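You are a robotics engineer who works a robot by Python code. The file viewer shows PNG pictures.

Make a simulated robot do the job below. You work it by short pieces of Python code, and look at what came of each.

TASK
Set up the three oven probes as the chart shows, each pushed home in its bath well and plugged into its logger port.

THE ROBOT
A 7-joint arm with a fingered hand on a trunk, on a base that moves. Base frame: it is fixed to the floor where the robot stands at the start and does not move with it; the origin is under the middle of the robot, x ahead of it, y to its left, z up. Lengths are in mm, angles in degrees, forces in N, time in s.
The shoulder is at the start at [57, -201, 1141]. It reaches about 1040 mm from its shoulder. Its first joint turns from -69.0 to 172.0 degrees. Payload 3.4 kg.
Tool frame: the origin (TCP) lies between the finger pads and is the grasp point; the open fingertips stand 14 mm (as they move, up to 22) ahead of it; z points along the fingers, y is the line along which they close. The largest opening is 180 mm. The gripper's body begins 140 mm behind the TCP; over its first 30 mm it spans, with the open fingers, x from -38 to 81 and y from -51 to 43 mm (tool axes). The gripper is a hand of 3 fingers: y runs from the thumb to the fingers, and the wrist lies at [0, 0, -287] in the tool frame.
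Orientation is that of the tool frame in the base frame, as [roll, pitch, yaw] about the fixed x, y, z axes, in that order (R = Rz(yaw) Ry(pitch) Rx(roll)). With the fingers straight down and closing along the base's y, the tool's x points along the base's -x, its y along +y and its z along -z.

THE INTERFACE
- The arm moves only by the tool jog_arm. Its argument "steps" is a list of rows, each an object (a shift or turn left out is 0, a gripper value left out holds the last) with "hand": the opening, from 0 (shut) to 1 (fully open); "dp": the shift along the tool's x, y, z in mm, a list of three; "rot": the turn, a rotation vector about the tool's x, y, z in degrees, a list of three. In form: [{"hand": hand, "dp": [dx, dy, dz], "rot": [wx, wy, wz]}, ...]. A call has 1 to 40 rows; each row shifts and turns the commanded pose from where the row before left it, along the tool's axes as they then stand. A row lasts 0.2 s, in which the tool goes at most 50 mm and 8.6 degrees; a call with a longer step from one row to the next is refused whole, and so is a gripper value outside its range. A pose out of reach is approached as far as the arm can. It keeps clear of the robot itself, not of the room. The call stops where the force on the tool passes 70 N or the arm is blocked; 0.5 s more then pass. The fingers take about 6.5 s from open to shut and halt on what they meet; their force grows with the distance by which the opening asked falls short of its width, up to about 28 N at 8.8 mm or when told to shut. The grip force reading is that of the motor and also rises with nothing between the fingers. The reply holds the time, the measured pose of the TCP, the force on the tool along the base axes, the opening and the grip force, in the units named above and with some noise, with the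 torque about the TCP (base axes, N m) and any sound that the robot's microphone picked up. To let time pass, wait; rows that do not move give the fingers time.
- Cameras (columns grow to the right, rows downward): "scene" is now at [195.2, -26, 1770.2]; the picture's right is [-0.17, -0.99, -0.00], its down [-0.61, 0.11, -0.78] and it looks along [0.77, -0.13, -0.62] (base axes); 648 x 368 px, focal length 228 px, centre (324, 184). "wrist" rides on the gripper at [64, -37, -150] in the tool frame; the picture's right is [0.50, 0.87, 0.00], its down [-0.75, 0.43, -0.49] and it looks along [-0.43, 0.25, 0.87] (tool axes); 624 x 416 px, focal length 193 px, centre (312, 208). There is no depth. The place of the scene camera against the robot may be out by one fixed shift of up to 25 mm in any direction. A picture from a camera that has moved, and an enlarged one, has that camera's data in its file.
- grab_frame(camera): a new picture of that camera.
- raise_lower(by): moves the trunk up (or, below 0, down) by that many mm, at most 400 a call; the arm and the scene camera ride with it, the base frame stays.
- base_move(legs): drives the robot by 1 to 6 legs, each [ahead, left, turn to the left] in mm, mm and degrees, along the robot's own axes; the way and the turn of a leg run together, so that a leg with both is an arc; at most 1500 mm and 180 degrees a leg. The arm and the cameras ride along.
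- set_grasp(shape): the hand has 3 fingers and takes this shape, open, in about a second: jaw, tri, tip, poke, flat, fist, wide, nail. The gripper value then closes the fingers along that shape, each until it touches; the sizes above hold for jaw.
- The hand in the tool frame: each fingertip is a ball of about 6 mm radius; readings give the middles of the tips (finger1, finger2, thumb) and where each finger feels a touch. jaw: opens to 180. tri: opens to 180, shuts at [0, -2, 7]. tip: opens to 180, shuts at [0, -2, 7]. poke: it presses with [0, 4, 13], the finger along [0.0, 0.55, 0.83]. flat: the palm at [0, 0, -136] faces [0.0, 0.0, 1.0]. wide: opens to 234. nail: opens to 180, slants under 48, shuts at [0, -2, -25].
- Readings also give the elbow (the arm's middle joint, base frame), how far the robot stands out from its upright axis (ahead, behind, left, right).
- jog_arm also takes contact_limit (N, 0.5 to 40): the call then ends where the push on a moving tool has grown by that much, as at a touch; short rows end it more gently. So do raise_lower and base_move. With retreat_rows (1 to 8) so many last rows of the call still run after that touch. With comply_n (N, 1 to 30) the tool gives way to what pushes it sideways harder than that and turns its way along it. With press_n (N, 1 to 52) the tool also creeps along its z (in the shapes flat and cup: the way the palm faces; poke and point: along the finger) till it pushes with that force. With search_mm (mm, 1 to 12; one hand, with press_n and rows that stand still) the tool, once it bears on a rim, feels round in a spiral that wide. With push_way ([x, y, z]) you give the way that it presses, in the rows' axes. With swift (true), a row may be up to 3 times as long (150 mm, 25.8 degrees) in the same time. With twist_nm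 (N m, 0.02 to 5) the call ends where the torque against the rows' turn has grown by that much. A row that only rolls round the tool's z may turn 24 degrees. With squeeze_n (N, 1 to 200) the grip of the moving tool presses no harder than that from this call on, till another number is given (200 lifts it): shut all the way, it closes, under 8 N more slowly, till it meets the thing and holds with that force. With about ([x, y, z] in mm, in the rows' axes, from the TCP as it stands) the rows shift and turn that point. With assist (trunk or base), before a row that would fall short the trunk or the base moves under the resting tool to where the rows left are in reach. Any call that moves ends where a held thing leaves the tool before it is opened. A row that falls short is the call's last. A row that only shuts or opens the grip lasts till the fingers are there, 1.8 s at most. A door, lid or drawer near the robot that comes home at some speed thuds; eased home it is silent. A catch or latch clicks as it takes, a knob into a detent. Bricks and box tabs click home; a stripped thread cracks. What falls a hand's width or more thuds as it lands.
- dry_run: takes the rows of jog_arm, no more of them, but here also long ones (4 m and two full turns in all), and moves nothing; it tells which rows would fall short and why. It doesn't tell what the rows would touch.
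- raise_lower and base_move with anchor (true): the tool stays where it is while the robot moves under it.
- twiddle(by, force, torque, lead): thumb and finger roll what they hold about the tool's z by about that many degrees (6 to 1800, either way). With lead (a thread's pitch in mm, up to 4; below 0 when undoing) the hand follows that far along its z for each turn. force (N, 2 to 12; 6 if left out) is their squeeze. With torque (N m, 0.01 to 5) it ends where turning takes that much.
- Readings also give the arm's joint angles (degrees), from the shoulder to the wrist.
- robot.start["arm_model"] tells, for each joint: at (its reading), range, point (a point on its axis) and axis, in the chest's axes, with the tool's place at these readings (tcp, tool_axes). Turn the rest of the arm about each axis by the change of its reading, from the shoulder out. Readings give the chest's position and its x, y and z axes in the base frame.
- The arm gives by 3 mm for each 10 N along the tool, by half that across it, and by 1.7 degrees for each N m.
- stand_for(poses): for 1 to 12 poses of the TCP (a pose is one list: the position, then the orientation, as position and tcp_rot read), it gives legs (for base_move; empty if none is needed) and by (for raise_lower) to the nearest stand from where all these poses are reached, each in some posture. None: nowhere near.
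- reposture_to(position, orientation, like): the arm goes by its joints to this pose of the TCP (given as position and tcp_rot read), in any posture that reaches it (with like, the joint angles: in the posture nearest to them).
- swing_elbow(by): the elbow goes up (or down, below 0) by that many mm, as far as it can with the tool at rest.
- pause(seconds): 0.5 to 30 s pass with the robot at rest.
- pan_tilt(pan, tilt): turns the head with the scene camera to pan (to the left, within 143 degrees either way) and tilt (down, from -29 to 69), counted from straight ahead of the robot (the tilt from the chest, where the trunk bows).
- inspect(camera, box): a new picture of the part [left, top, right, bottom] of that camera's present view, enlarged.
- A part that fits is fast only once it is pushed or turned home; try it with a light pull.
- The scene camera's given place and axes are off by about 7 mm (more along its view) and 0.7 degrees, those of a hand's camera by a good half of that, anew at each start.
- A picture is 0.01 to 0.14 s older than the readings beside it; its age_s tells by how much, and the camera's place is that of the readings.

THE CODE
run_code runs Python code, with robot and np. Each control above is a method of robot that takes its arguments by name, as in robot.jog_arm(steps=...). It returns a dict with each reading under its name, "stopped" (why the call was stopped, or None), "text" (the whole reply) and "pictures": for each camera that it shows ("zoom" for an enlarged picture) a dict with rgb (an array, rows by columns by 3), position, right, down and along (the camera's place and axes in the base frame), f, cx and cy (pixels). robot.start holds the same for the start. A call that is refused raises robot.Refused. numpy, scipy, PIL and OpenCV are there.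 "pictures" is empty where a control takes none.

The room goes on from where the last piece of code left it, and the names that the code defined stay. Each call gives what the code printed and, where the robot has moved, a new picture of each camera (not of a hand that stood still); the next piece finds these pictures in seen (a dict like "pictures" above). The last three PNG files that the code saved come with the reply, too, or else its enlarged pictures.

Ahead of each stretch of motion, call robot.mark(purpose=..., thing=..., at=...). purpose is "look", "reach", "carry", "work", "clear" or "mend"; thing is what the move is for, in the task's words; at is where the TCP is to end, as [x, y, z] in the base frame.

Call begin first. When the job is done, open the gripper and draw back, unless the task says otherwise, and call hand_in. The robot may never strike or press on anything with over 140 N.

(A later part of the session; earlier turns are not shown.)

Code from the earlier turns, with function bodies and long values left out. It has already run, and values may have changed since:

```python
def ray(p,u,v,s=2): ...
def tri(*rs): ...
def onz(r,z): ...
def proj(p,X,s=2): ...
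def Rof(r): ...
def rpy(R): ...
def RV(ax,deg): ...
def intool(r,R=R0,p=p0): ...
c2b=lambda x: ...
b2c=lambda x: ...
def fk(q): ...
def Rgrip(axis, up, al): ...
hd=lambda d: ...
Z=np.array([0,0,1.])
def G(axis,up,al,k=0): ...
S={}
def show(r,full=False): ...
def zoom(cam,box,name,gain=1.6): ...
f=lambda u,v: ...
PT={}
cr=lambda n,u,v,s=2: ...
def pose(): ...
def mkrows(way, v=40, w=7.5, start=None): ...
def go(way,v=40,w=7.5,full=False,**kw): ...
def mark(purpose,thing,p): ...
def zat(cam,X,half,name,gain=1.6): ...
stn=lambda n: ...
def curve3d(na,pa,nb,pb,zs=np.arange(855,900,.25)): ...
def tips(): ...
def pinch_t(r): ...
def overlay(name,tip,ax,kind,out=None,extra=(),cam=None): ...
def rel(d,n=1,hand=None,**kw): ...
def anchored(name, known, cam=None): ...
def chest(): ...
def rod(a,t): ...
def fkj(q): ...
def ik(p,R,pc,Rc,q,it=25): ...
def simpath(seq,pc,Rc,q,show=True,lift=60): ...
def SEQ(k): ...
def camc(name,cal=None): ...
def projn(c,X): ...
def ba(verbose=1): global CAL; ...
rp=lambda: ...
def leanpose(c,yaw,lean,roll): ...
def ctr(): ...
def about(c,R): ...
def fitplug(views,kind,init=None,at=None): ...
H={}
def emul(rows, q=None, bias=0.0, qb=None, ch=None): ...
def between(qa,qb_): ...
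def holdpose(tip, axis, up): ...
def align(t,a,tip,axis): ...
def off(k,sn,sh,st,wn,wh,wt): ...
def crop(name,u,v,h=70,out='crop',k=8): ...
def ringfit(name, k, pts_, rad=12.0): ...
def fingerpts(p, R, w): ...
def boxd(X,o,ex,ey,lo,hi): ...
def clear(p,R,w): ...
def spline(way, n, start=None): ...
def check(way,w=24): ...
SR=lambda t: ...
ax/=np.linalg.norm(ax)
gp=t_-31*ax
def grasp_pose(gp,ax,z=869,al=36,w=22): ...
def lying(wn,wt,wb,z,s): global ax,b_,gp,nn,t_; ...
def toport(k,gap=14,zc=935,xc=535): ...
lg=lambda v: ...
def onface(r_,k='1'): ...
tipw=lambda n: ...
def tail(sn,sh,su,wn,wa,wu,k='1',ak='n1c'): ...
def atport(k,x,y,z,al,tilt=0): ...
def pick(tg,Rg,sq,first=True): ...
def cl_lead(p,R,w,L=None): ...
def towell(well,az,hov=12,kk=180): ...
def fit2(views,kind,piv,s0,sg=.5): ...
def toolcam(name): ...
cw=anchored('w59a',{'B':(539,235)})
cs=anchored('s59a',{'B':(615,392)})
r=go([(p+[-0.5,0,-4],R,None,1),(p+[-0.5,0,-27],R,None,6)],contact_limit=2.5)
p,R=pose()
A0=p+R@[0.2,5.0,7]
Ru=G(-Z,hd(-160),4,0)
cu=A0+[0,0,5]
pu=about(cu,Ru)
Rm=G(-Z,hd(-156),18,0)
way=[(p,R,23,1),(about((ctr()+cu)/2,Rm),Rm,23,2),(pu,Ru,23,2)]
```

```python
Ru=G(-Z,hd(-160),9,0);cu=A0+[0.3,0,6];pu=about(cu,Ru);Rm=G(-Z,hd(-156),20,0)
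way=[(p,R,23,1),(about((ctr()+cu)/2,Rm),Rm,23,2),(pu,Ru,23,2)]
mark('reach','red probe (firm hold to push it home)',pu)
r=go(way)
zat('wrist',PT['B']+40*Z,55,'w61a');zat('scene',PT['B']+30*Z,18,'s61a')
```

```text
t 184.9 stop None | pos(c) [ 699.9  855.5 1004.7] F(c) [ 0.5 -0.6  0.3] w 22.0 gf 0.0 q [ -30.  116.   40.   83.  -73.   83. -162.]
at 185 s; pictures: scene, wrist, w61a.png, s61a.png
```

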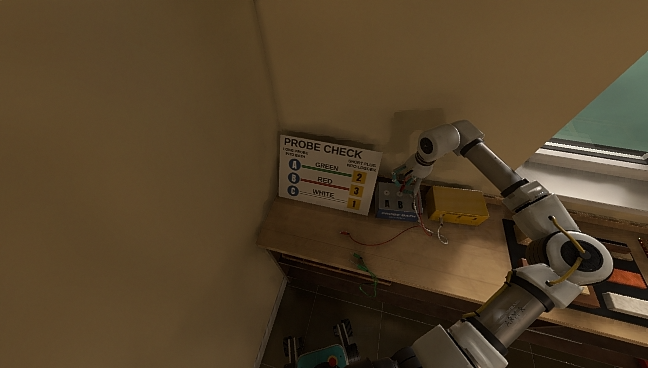

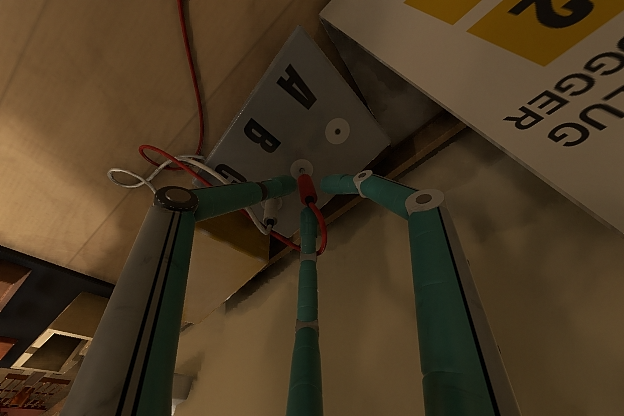

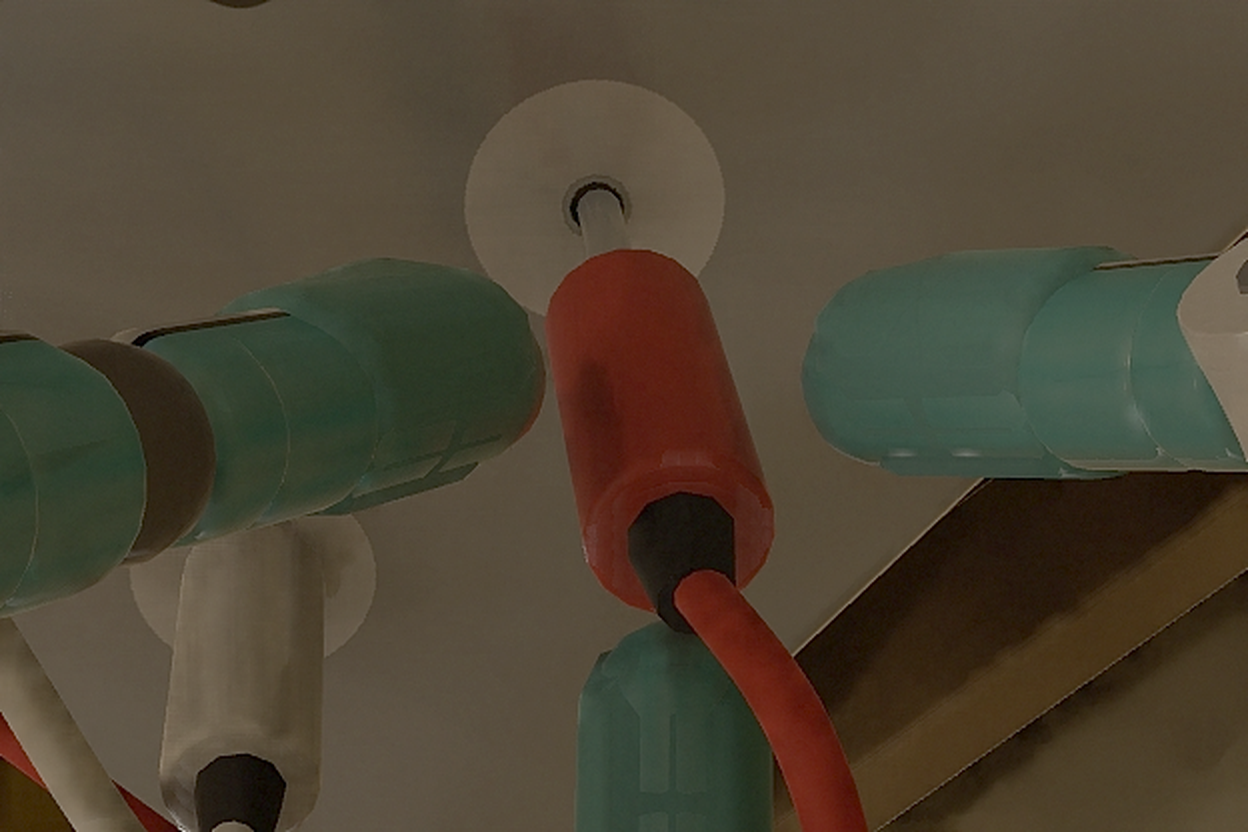

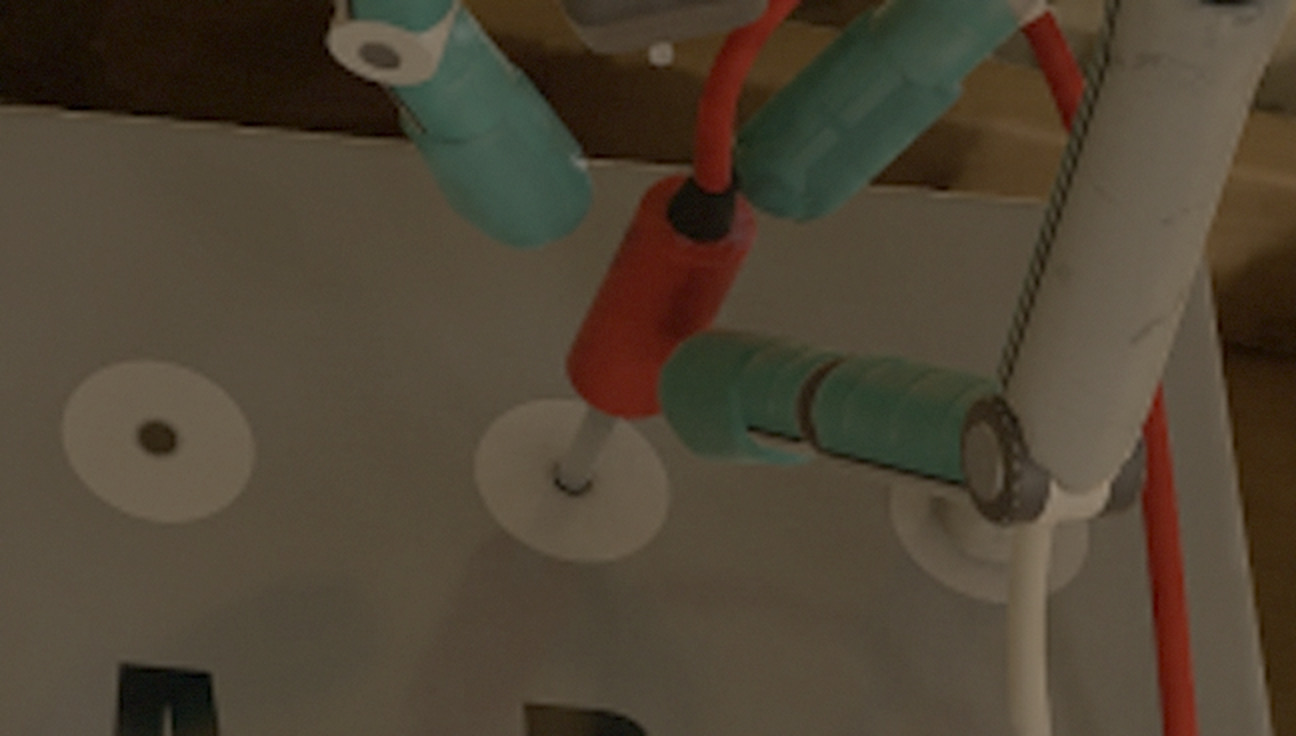

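```python
p,R=pose()
r=go([(p,R,0,1)],squeeze_n=12)
print(S['fingertips'],S['touch'])
p,R=pose()
mark('work','red probe into well B',p-25*Z)
r=go([(p-30*Z,R,None,8)],contact_limit=16)
print(S['fingertips'],S['touch'],r.get('heard'),pose()[0]-p,ctr())
zat('wrist',PT['B']+25*Z,55,'w62a');zat('scene',PT['B']+30*Z,18,'s62a')
```

```text
t 186.2 stop None | pos(c) [ 701.1  855.9 1003.4] F(c) [-1.2 -0.1 -0.7] w 9.4 gf 12.2 q [ -30.  116.   40.   83.  -73.   83. -162.]
[[8.9, 6.2, 7.7], [-9.2, 5.8, 6.7], [-0.6, -9.6, 7.4]] [[6.1, 3.9, 7.4], [-6.3, 4.2, 7.3], [0.1, -7.1, 6.6]]
t 188.4 stop None | pos(c) [699.3 855.5 979.8] F(c) [-4.1 -3.4  9. ] w 10.3 gf 11.9 q [ -32.  115.   39.   84.  -74.   80. -161.]
[[8.9, 6.2, 7.7], [-10.2, 4.9, 6.8], [-0.1, -9.8, 5.6]] [[6.0, 4.1, 7.3], [-6.4, 3.7, 5.9], [-0.2, -7.2, 6.7]] None [ -1.8  -0.4 -23.6] [700.4 855.8 972.9]
at 188 s; pictures: scene, wrist, w62a.png, s62a.png
```

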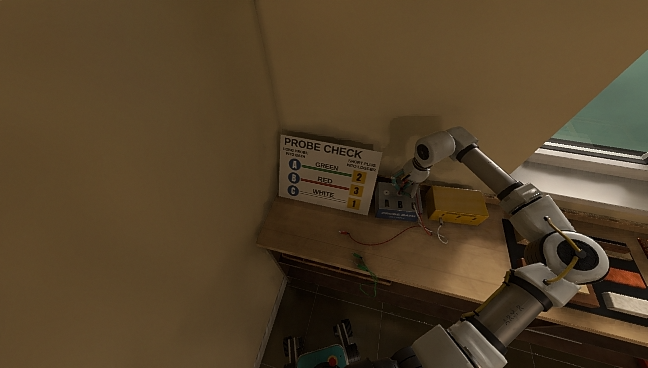

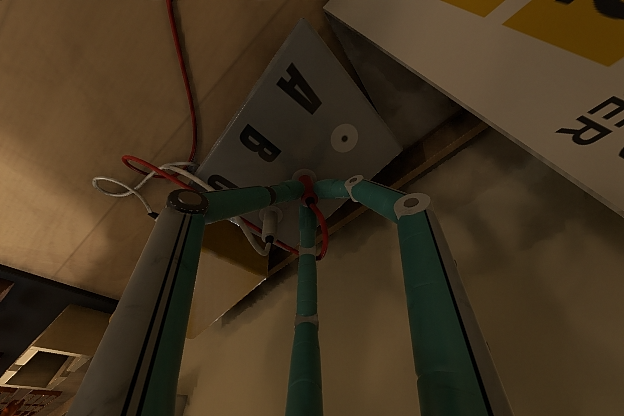

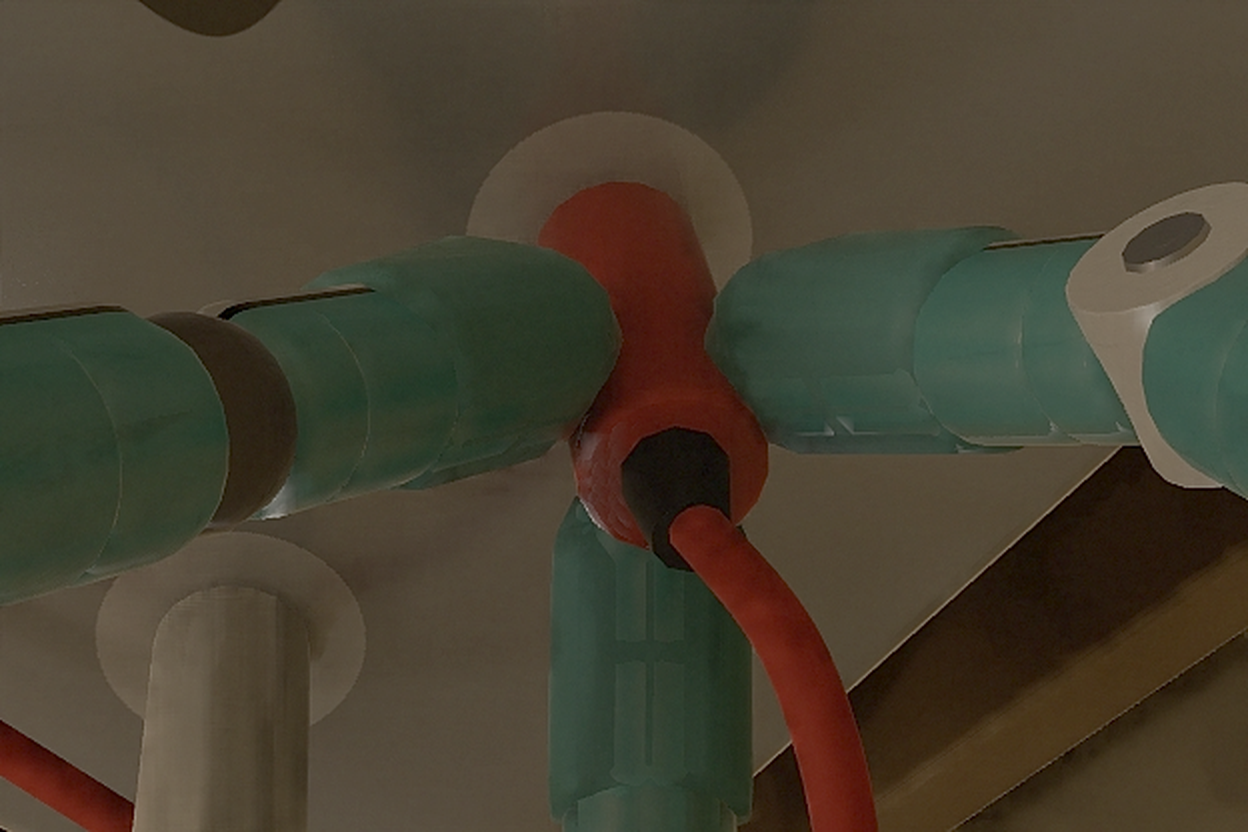

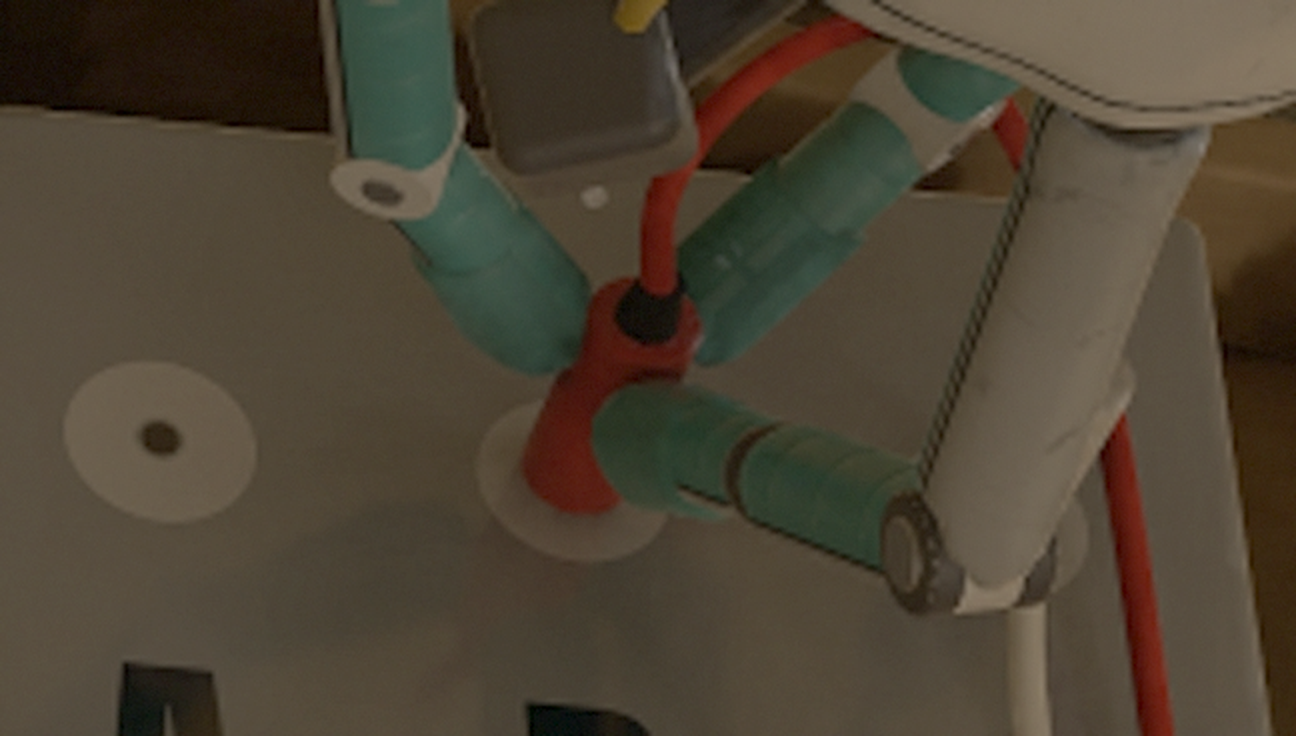

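```python
print([l for l in S['text'].split('\n') if 'heard' in l])
r=rel([-2,-1.6,-5],3,still=1,contact_limit=8)
print([l for l in r['text'].split('\n') if 'heard' in l],ctr())
zat('wrist',PT['B']+25*Z,55,'w63a');zat('scene',PT['B']+30*Z,18,'s63a')
```

```text
[]
t 189.3 stop None | pos(c) [699.5 857.3 977.9] F(c) [-0.6 -2.2 13.5] w 10.6 gf 12.2 q [ -32.  115.   39.   85.  -74.   80. -161.]
['heard: snap'] [700.6 857.7 971. ]
at 189 s; pictures: scene, wrist, w63a.png, s63a.png
```

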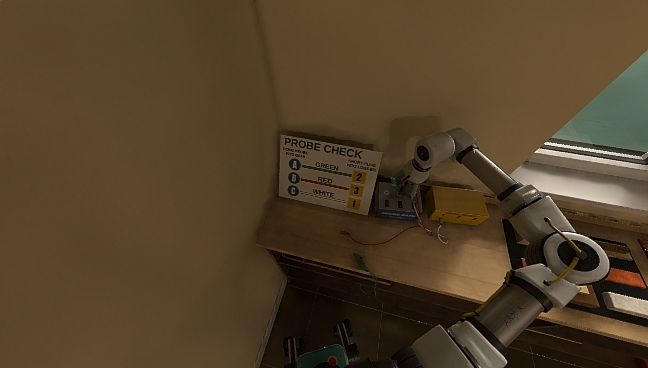

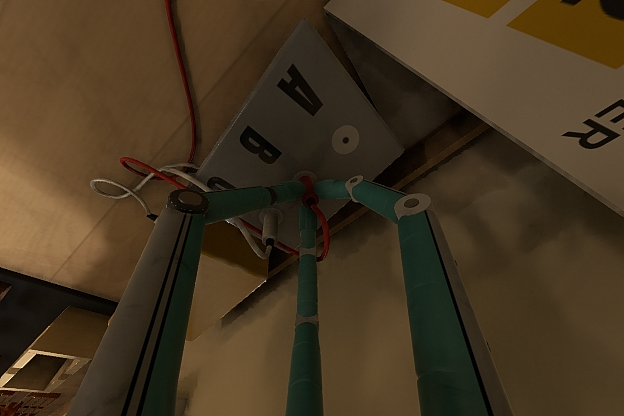

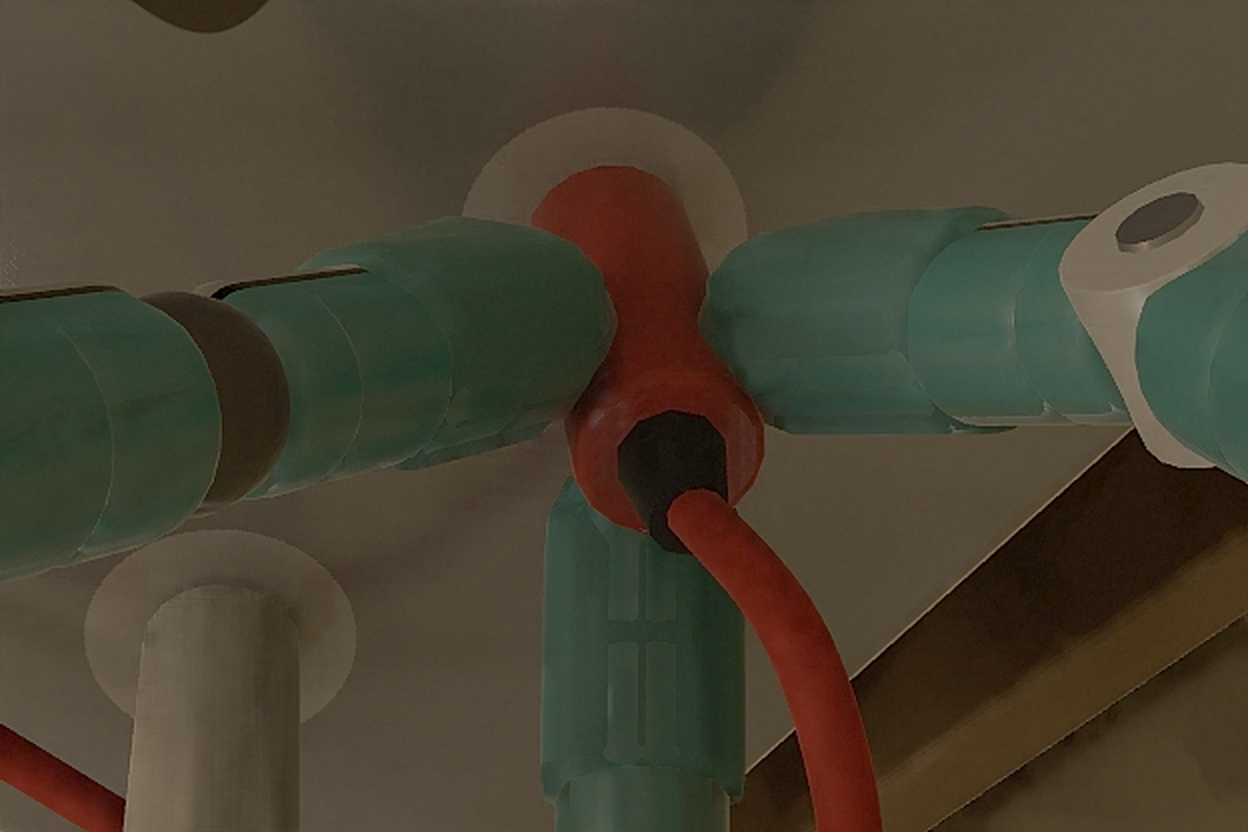

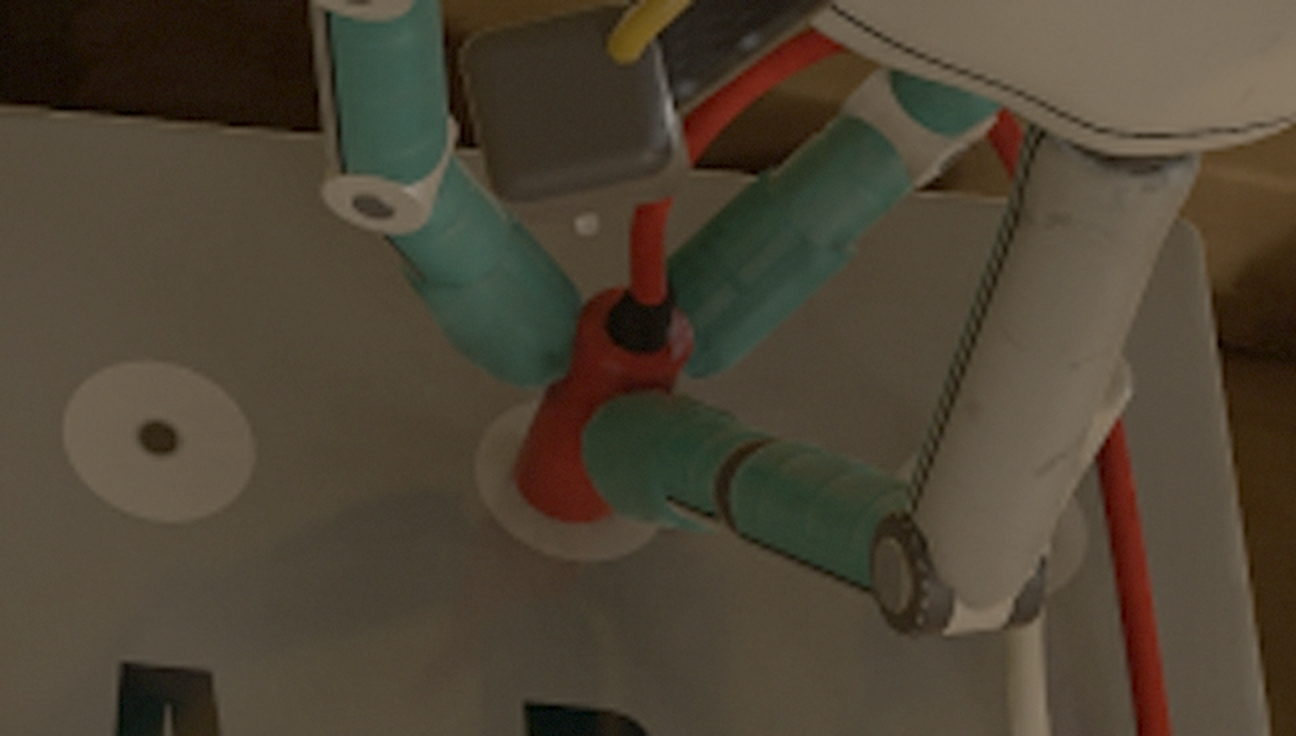

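```python
heard=lambda r:[l for l in r['text'].split('\n') if 'heard' in l]
mark('work','red probe (light pull)',pose()[0]+2*Z)
r=rel([0,-0.6,11],3,still=2);print(heard(r),ctr())
zat('scene',PT['B']+30*Z,18,'s64a');zat('scene',[500,1020,867],36,'s64b')
```

```text
t 190.4 stop None | pos(c) [698.7 855.7 978.8] F(c) [ 0.7  1.8 -0.6] w 8.5 gf 11.7 q [ -31.  114.   39.   85.  -74.   81. -161.]
[] [699.8 856.  971.9]
at 190 s; pictures: scene, wrist, s64a.png, s64b.png
```

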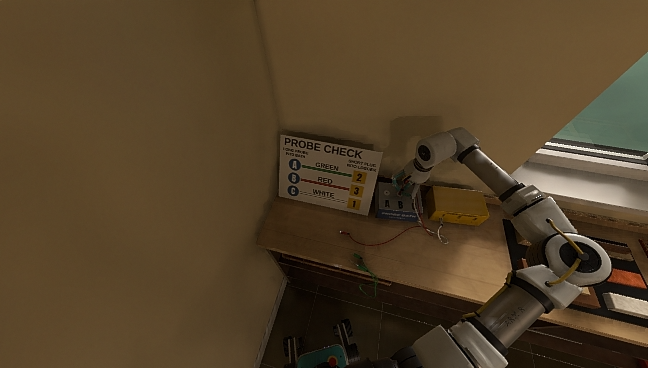

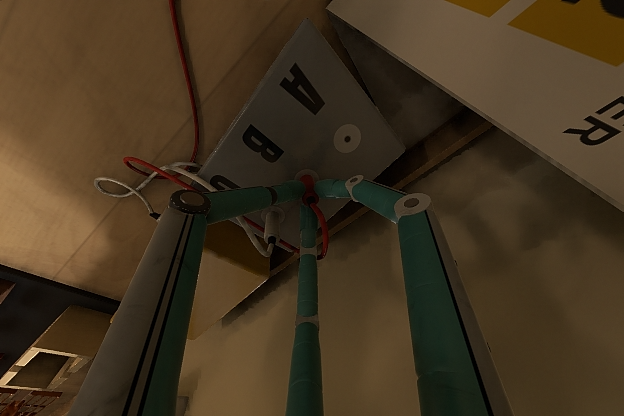

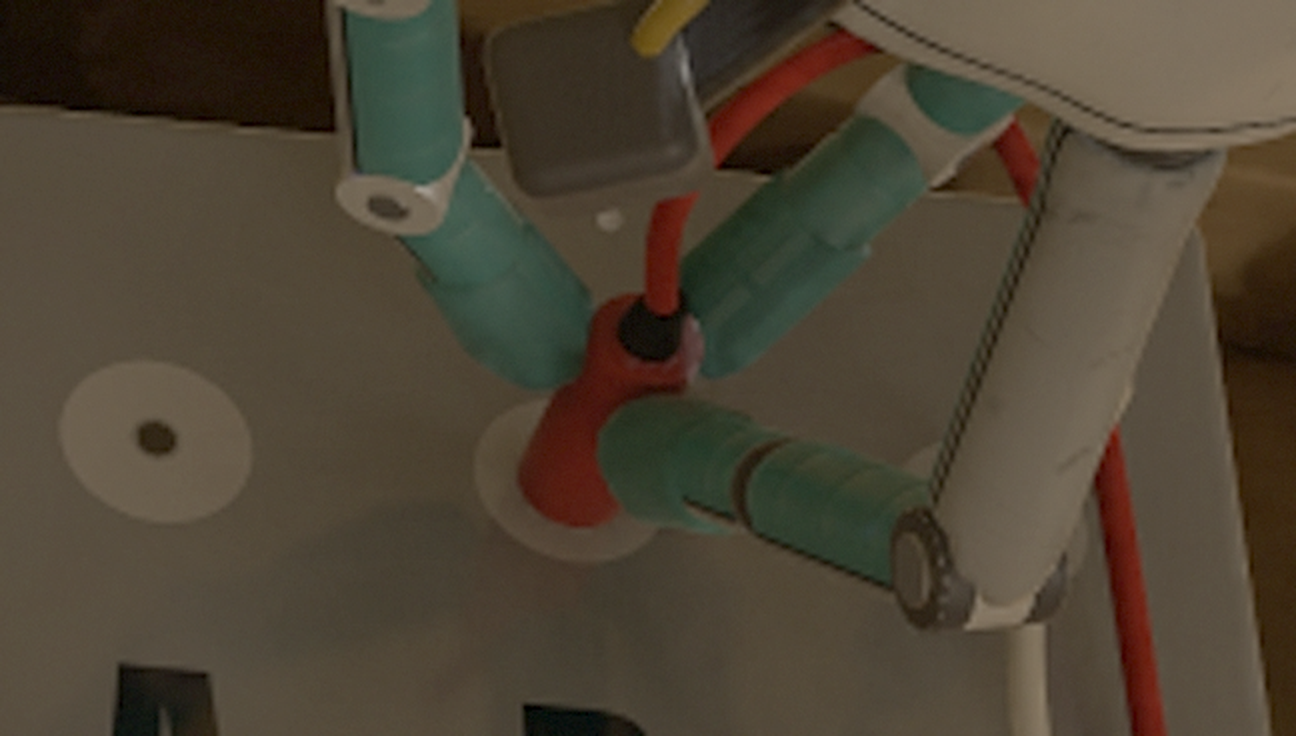

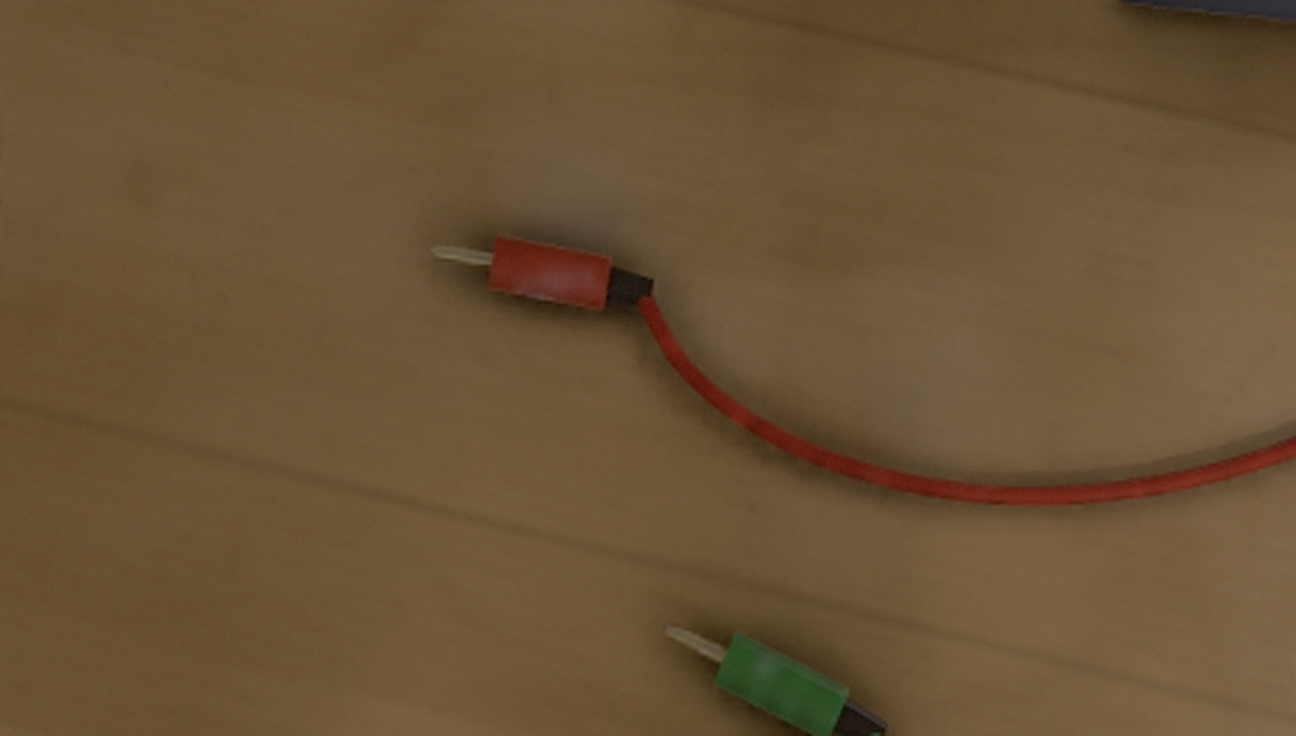

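```python
r=rel([0,0.3,2.5],1,still=2);print(heard(r),ctr())
lying('s64b',(432,252),(652,291),866.8,32)
p,R=pose()
tg,Rg=grasp_pose(gp-[3,2,0],ax,868,33,20)
def fromwell(pe,Re,kk,rise=85):
    p,R=pose();p1=p+rise*Z+[-8,0,0];way=[(p,R,26,2),(p+40*Z,R,26,1),(p1,R,26,2)]
    h0=np.degrees(np.arctan2(R[1,2],R[0,2]));a0=np.degrees(np.arcsin(-R[2,2]));h1=np.degrees(np.arctan2(Re[1,2],Re[0,2]));a1=np.degrees(np.arcsin(-Re[2,2]));w2=[]
    for t in np.linspace(0,1,13)[1:-1]:
        s_=1-(1-t)**1.6;x=p1+(pe-p1)*s_;x[2]=p1[2]+(pe[2]-p1[2])*t**1.6
        w2.append((x,G(hd(h0+(h1-h0)*t),Z,a0+(a1-a0)*t,kk*(1-t)),20))
    return way,w2+[(pe,Re,20)]
w1,w2=fromwell(tg+[0,-3,18],Rg,-180)
check(w1+w2)
```

```text
t 191.1 stop None | pos(c) [698.5 853.7 981.1] F(c) [-0.8  1.4  0.8] w 8.4 gf 12.1 q [ -31.  115.   39.   85.  -74.   81. -161.]
[] [699.5 854.  974.2]
tip [ 515.5 1072.1  866.8] boot [ 518.1 1022.4  866.8] len 49.8 heading 93.0
[[-184.9  175.4  974.1]
 [-201.8  181.6  975.4]
 [-198.2  163.   973. ]]
29 rows {'chart': 54.1, 'bath': 17.4, 'logger': 115.2, 'top': 17.2} (array([-33.,  90.,  19., 116., -40.,  35., -76.]), 199, array([ 330.,  508., 1129.]), np.float64(0.0)) every row is in reach
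at 191 s; pictures: scene, wrist
```

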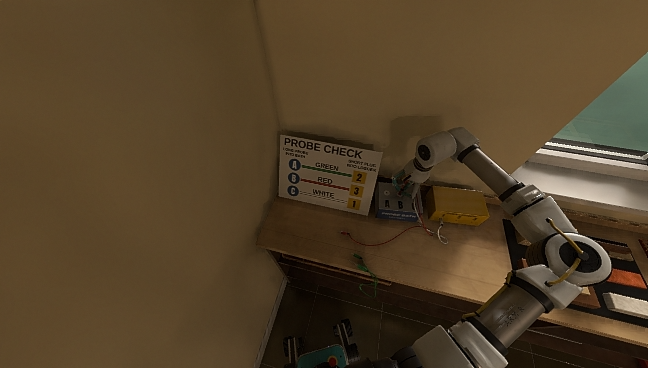

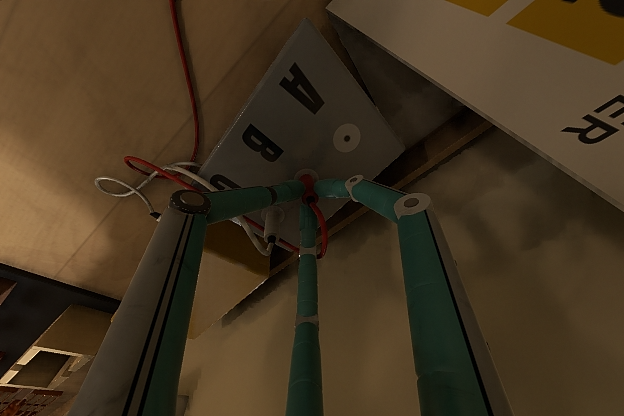

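```python
print(S['text'])
zat('wrist',PT['B']+25*Z,55,'w65a');zat('scene',PT['B']+30*Z,18,'s65a')
```

```text
clock: 191.1
position: [1080.9, -219.7, 981.1]
tcp_rot: [171.0, 0.3, 48.2]
contact_force: [0.9, 1.4, 0.8]
mean force: [2.17, 0.81, 0.02]
torque: [0.04, -0.02, 0.01]
grip_width: 8.4
grip_force: 12.1
shape: jaw
fingertips: [[9.2, 6.0, 8.0], [-8.8, 7.0, 6.9], [0.2, -9.8, 6.6]]
touch: [[5.9, 4.0, 7.0], [-5.6, 4.1, 6.3], [0.5, -6.2, 7.5]]
joint angles: [-31.1, 114.7, 38.7, 85.1, -74.3, 81.0, -161.2]
elbow: [709.7, -70.6, 1261.6]
joints allow a turn about the tool's z of: [360.0, -10.0]
trunk travel left (down, up): [-249.0, 294.0]
robot x, y, heading: [853.3, 484.4, -34.0]
stands out: [615.0, 282.0, 269.0, 625.0]
chest position: [886.8, 454.4, 1142.0]
chest axes: [[0.8241, -0.5515, -0.129], [0.5568, 0.8306, 0.0059], [0.1039, -0.0767, 0.9916]]
head pan, tilt: [-13.9, 54.9]
at 191 s; pictures: w65a.png, s65a.png
```

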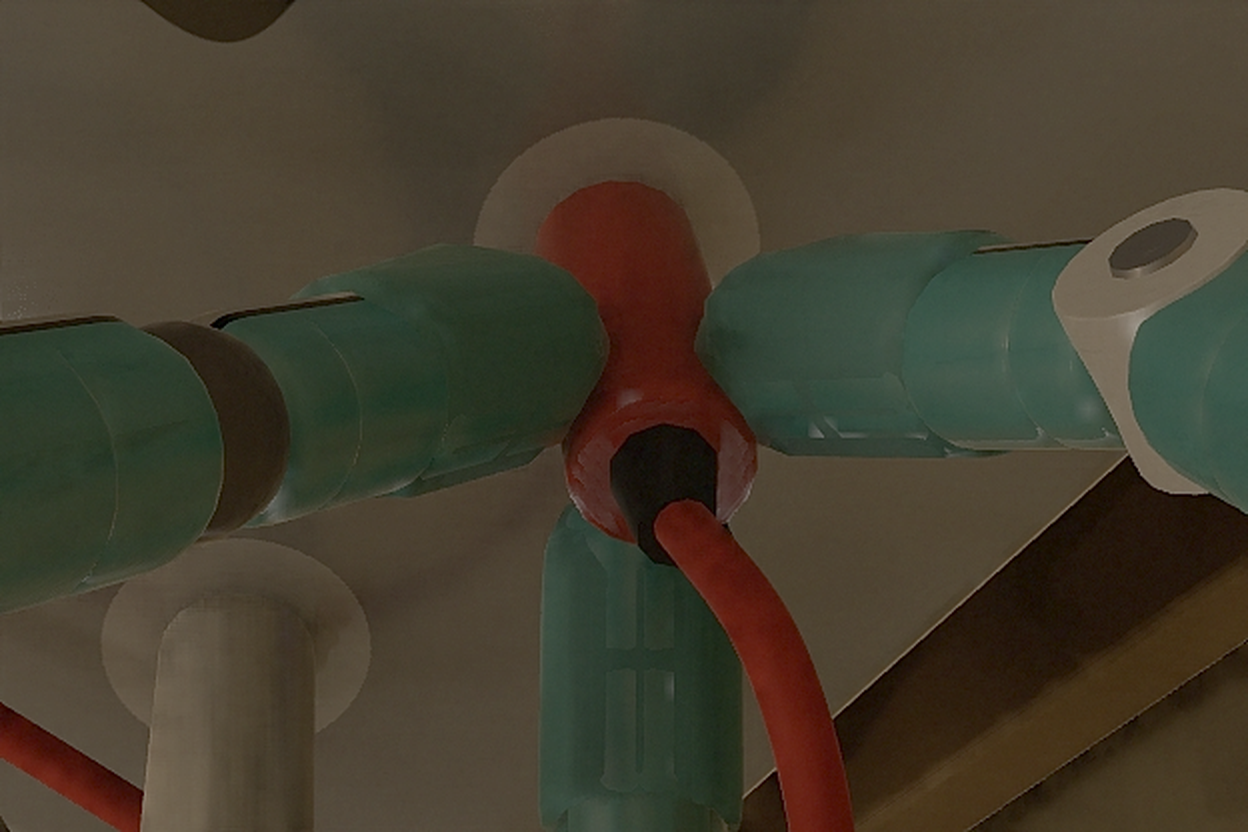

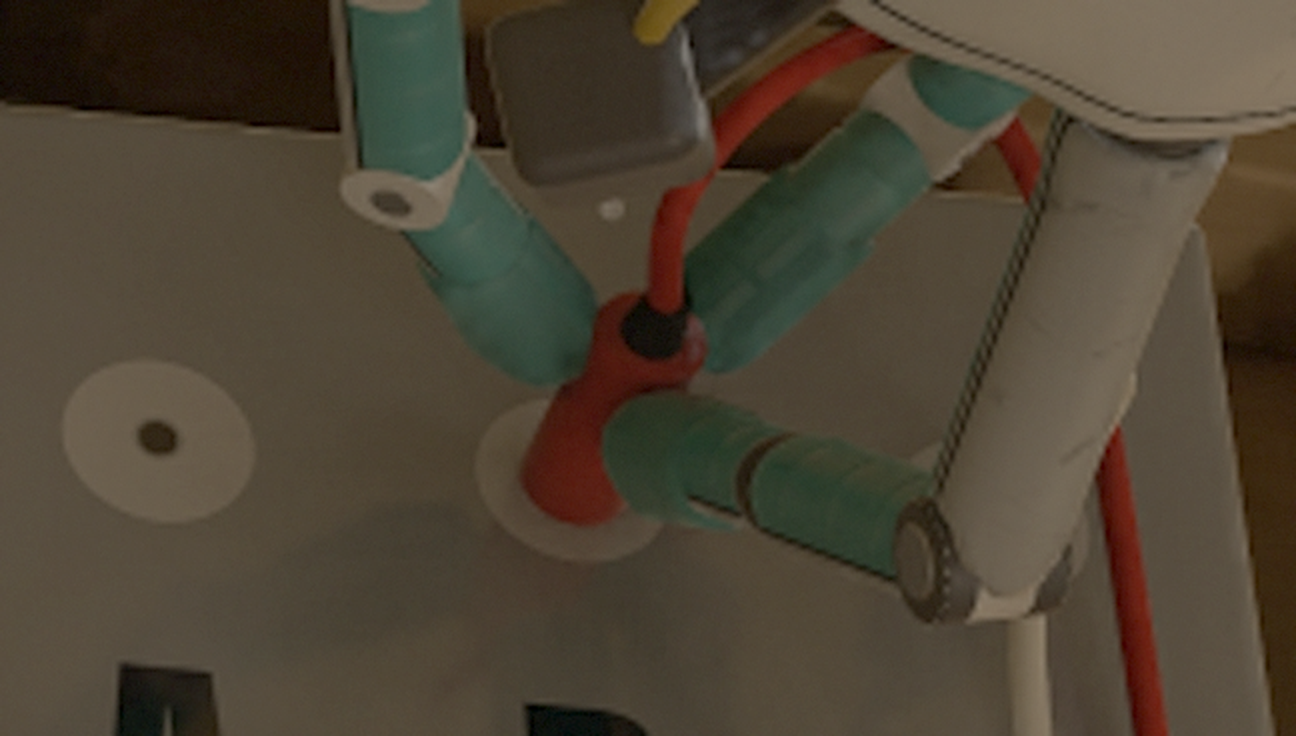

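```python
r=rel([0,0.6,3],2,still=3);print(heard(r),ctr(),b2c(r['mean force']))
zat('wrist',PT['B']+25*Z,55,'w66a');zat('scene',PT['B']+30*Z,18,'s66a')
```

```text
t 193.0 stop None | pos(c) [696.6 855.9 984.6] F(c) [1.4 0.8 0.4] w 9.1 gf 11.6 q [ -30.  115.   39.   85.  -74.   82. -161.]
[] [697.6 856.3 977.7] [0.2 0.7 0.2]
at 193 s; pictures: scene, wrist, w66a.png, s66a.png
```

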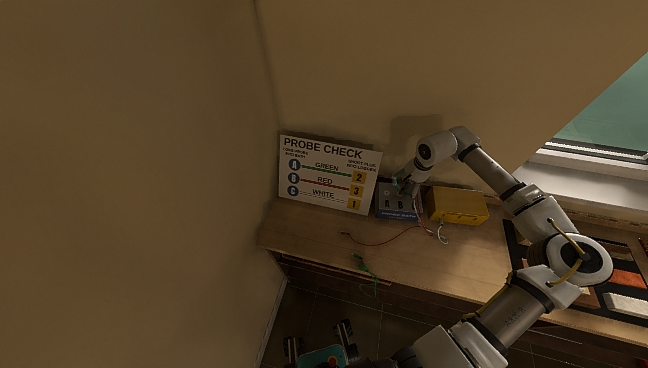

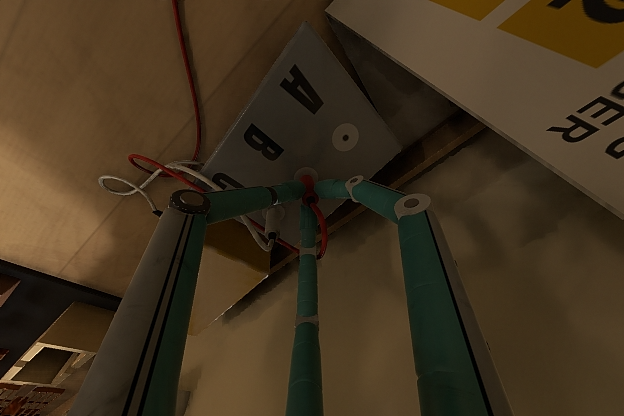

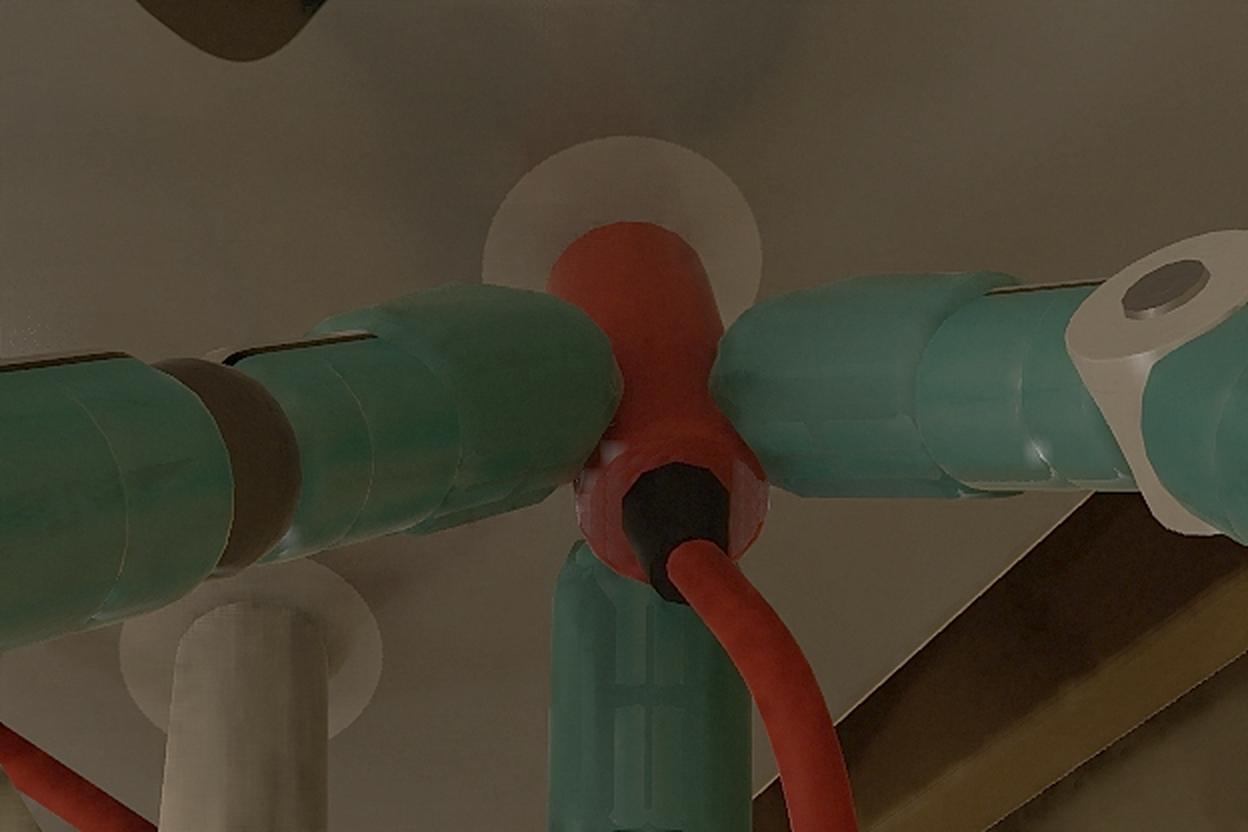

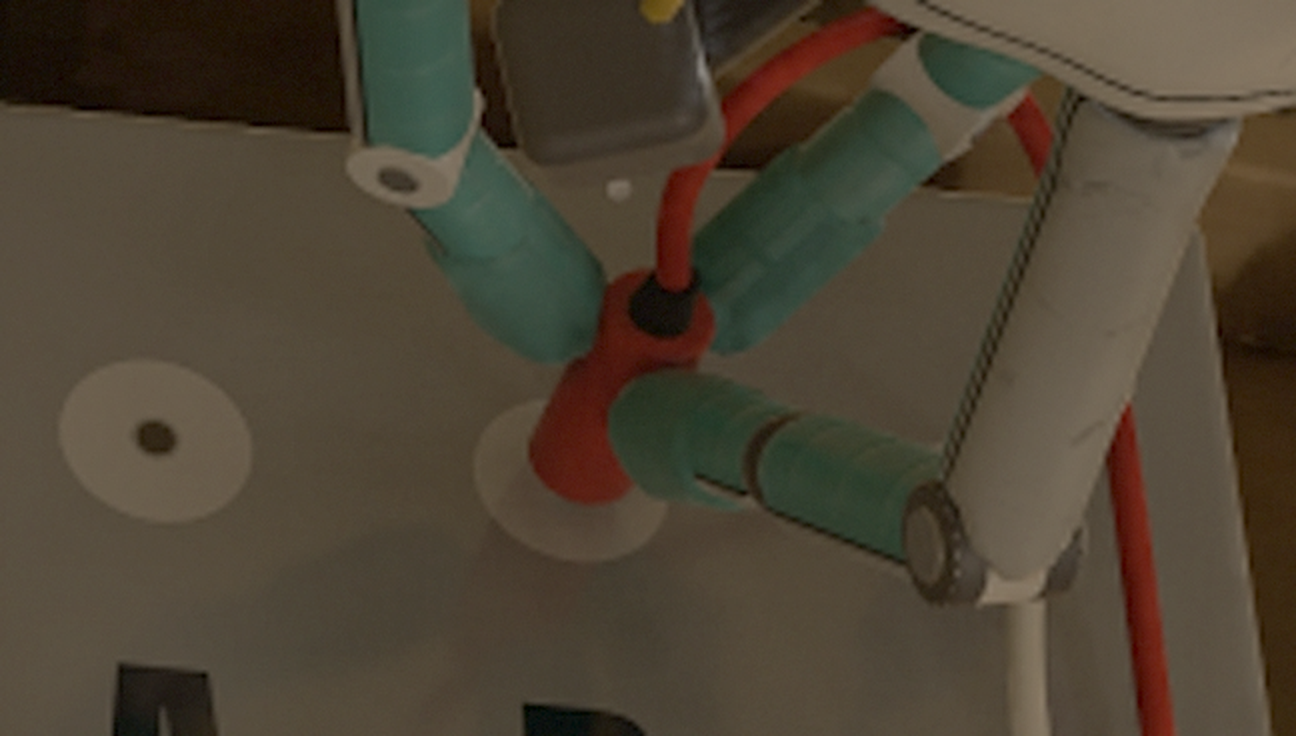

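```python
p,R=pose()
mark('mend','red probe (lift and press home again)',p+[1.8,0,29])
r=rel([1.8,0.3,29],3,still=2);print(heard(r),ctr(),b2c(r['mean force']))
zat('scene',PT['B']+30*Z,18,'s67a')
mark('work','red probe into well B',pose()[0]-35*Z)
r=rel([0,0,-19],5,still=2,contact_limit=12);print(heard(r),ctr(),r.get('mean force'))
zat('scene',PT['B']+30*Z,18,'s67b')
```

```text
t 194.8 stop None | pos(c) [ 699.3  854.9 1014.8] F(c) [0.1 0.  1. ] w 9.2 gf 11.9 q [ -30.  116.   41.   83.  -73.   85. -162.]
['heard: pop'] [ 700.4  855.3 1007.9] [-0.1  0.1 -0.4]
t 196.4 stop None | pos(c) [699.  854.9 999.1] F(c) [-1.9  0.8  5.2] w 9.3 gf 11.8 q [ -31.  115.   40.   84.  -74.   83. -162.]
[] [700.  855.2 992.2] [-0.48, 1.36, 4.61]
at 196 s; pictures: scene, wrist, s67a.png, s67b.png
```

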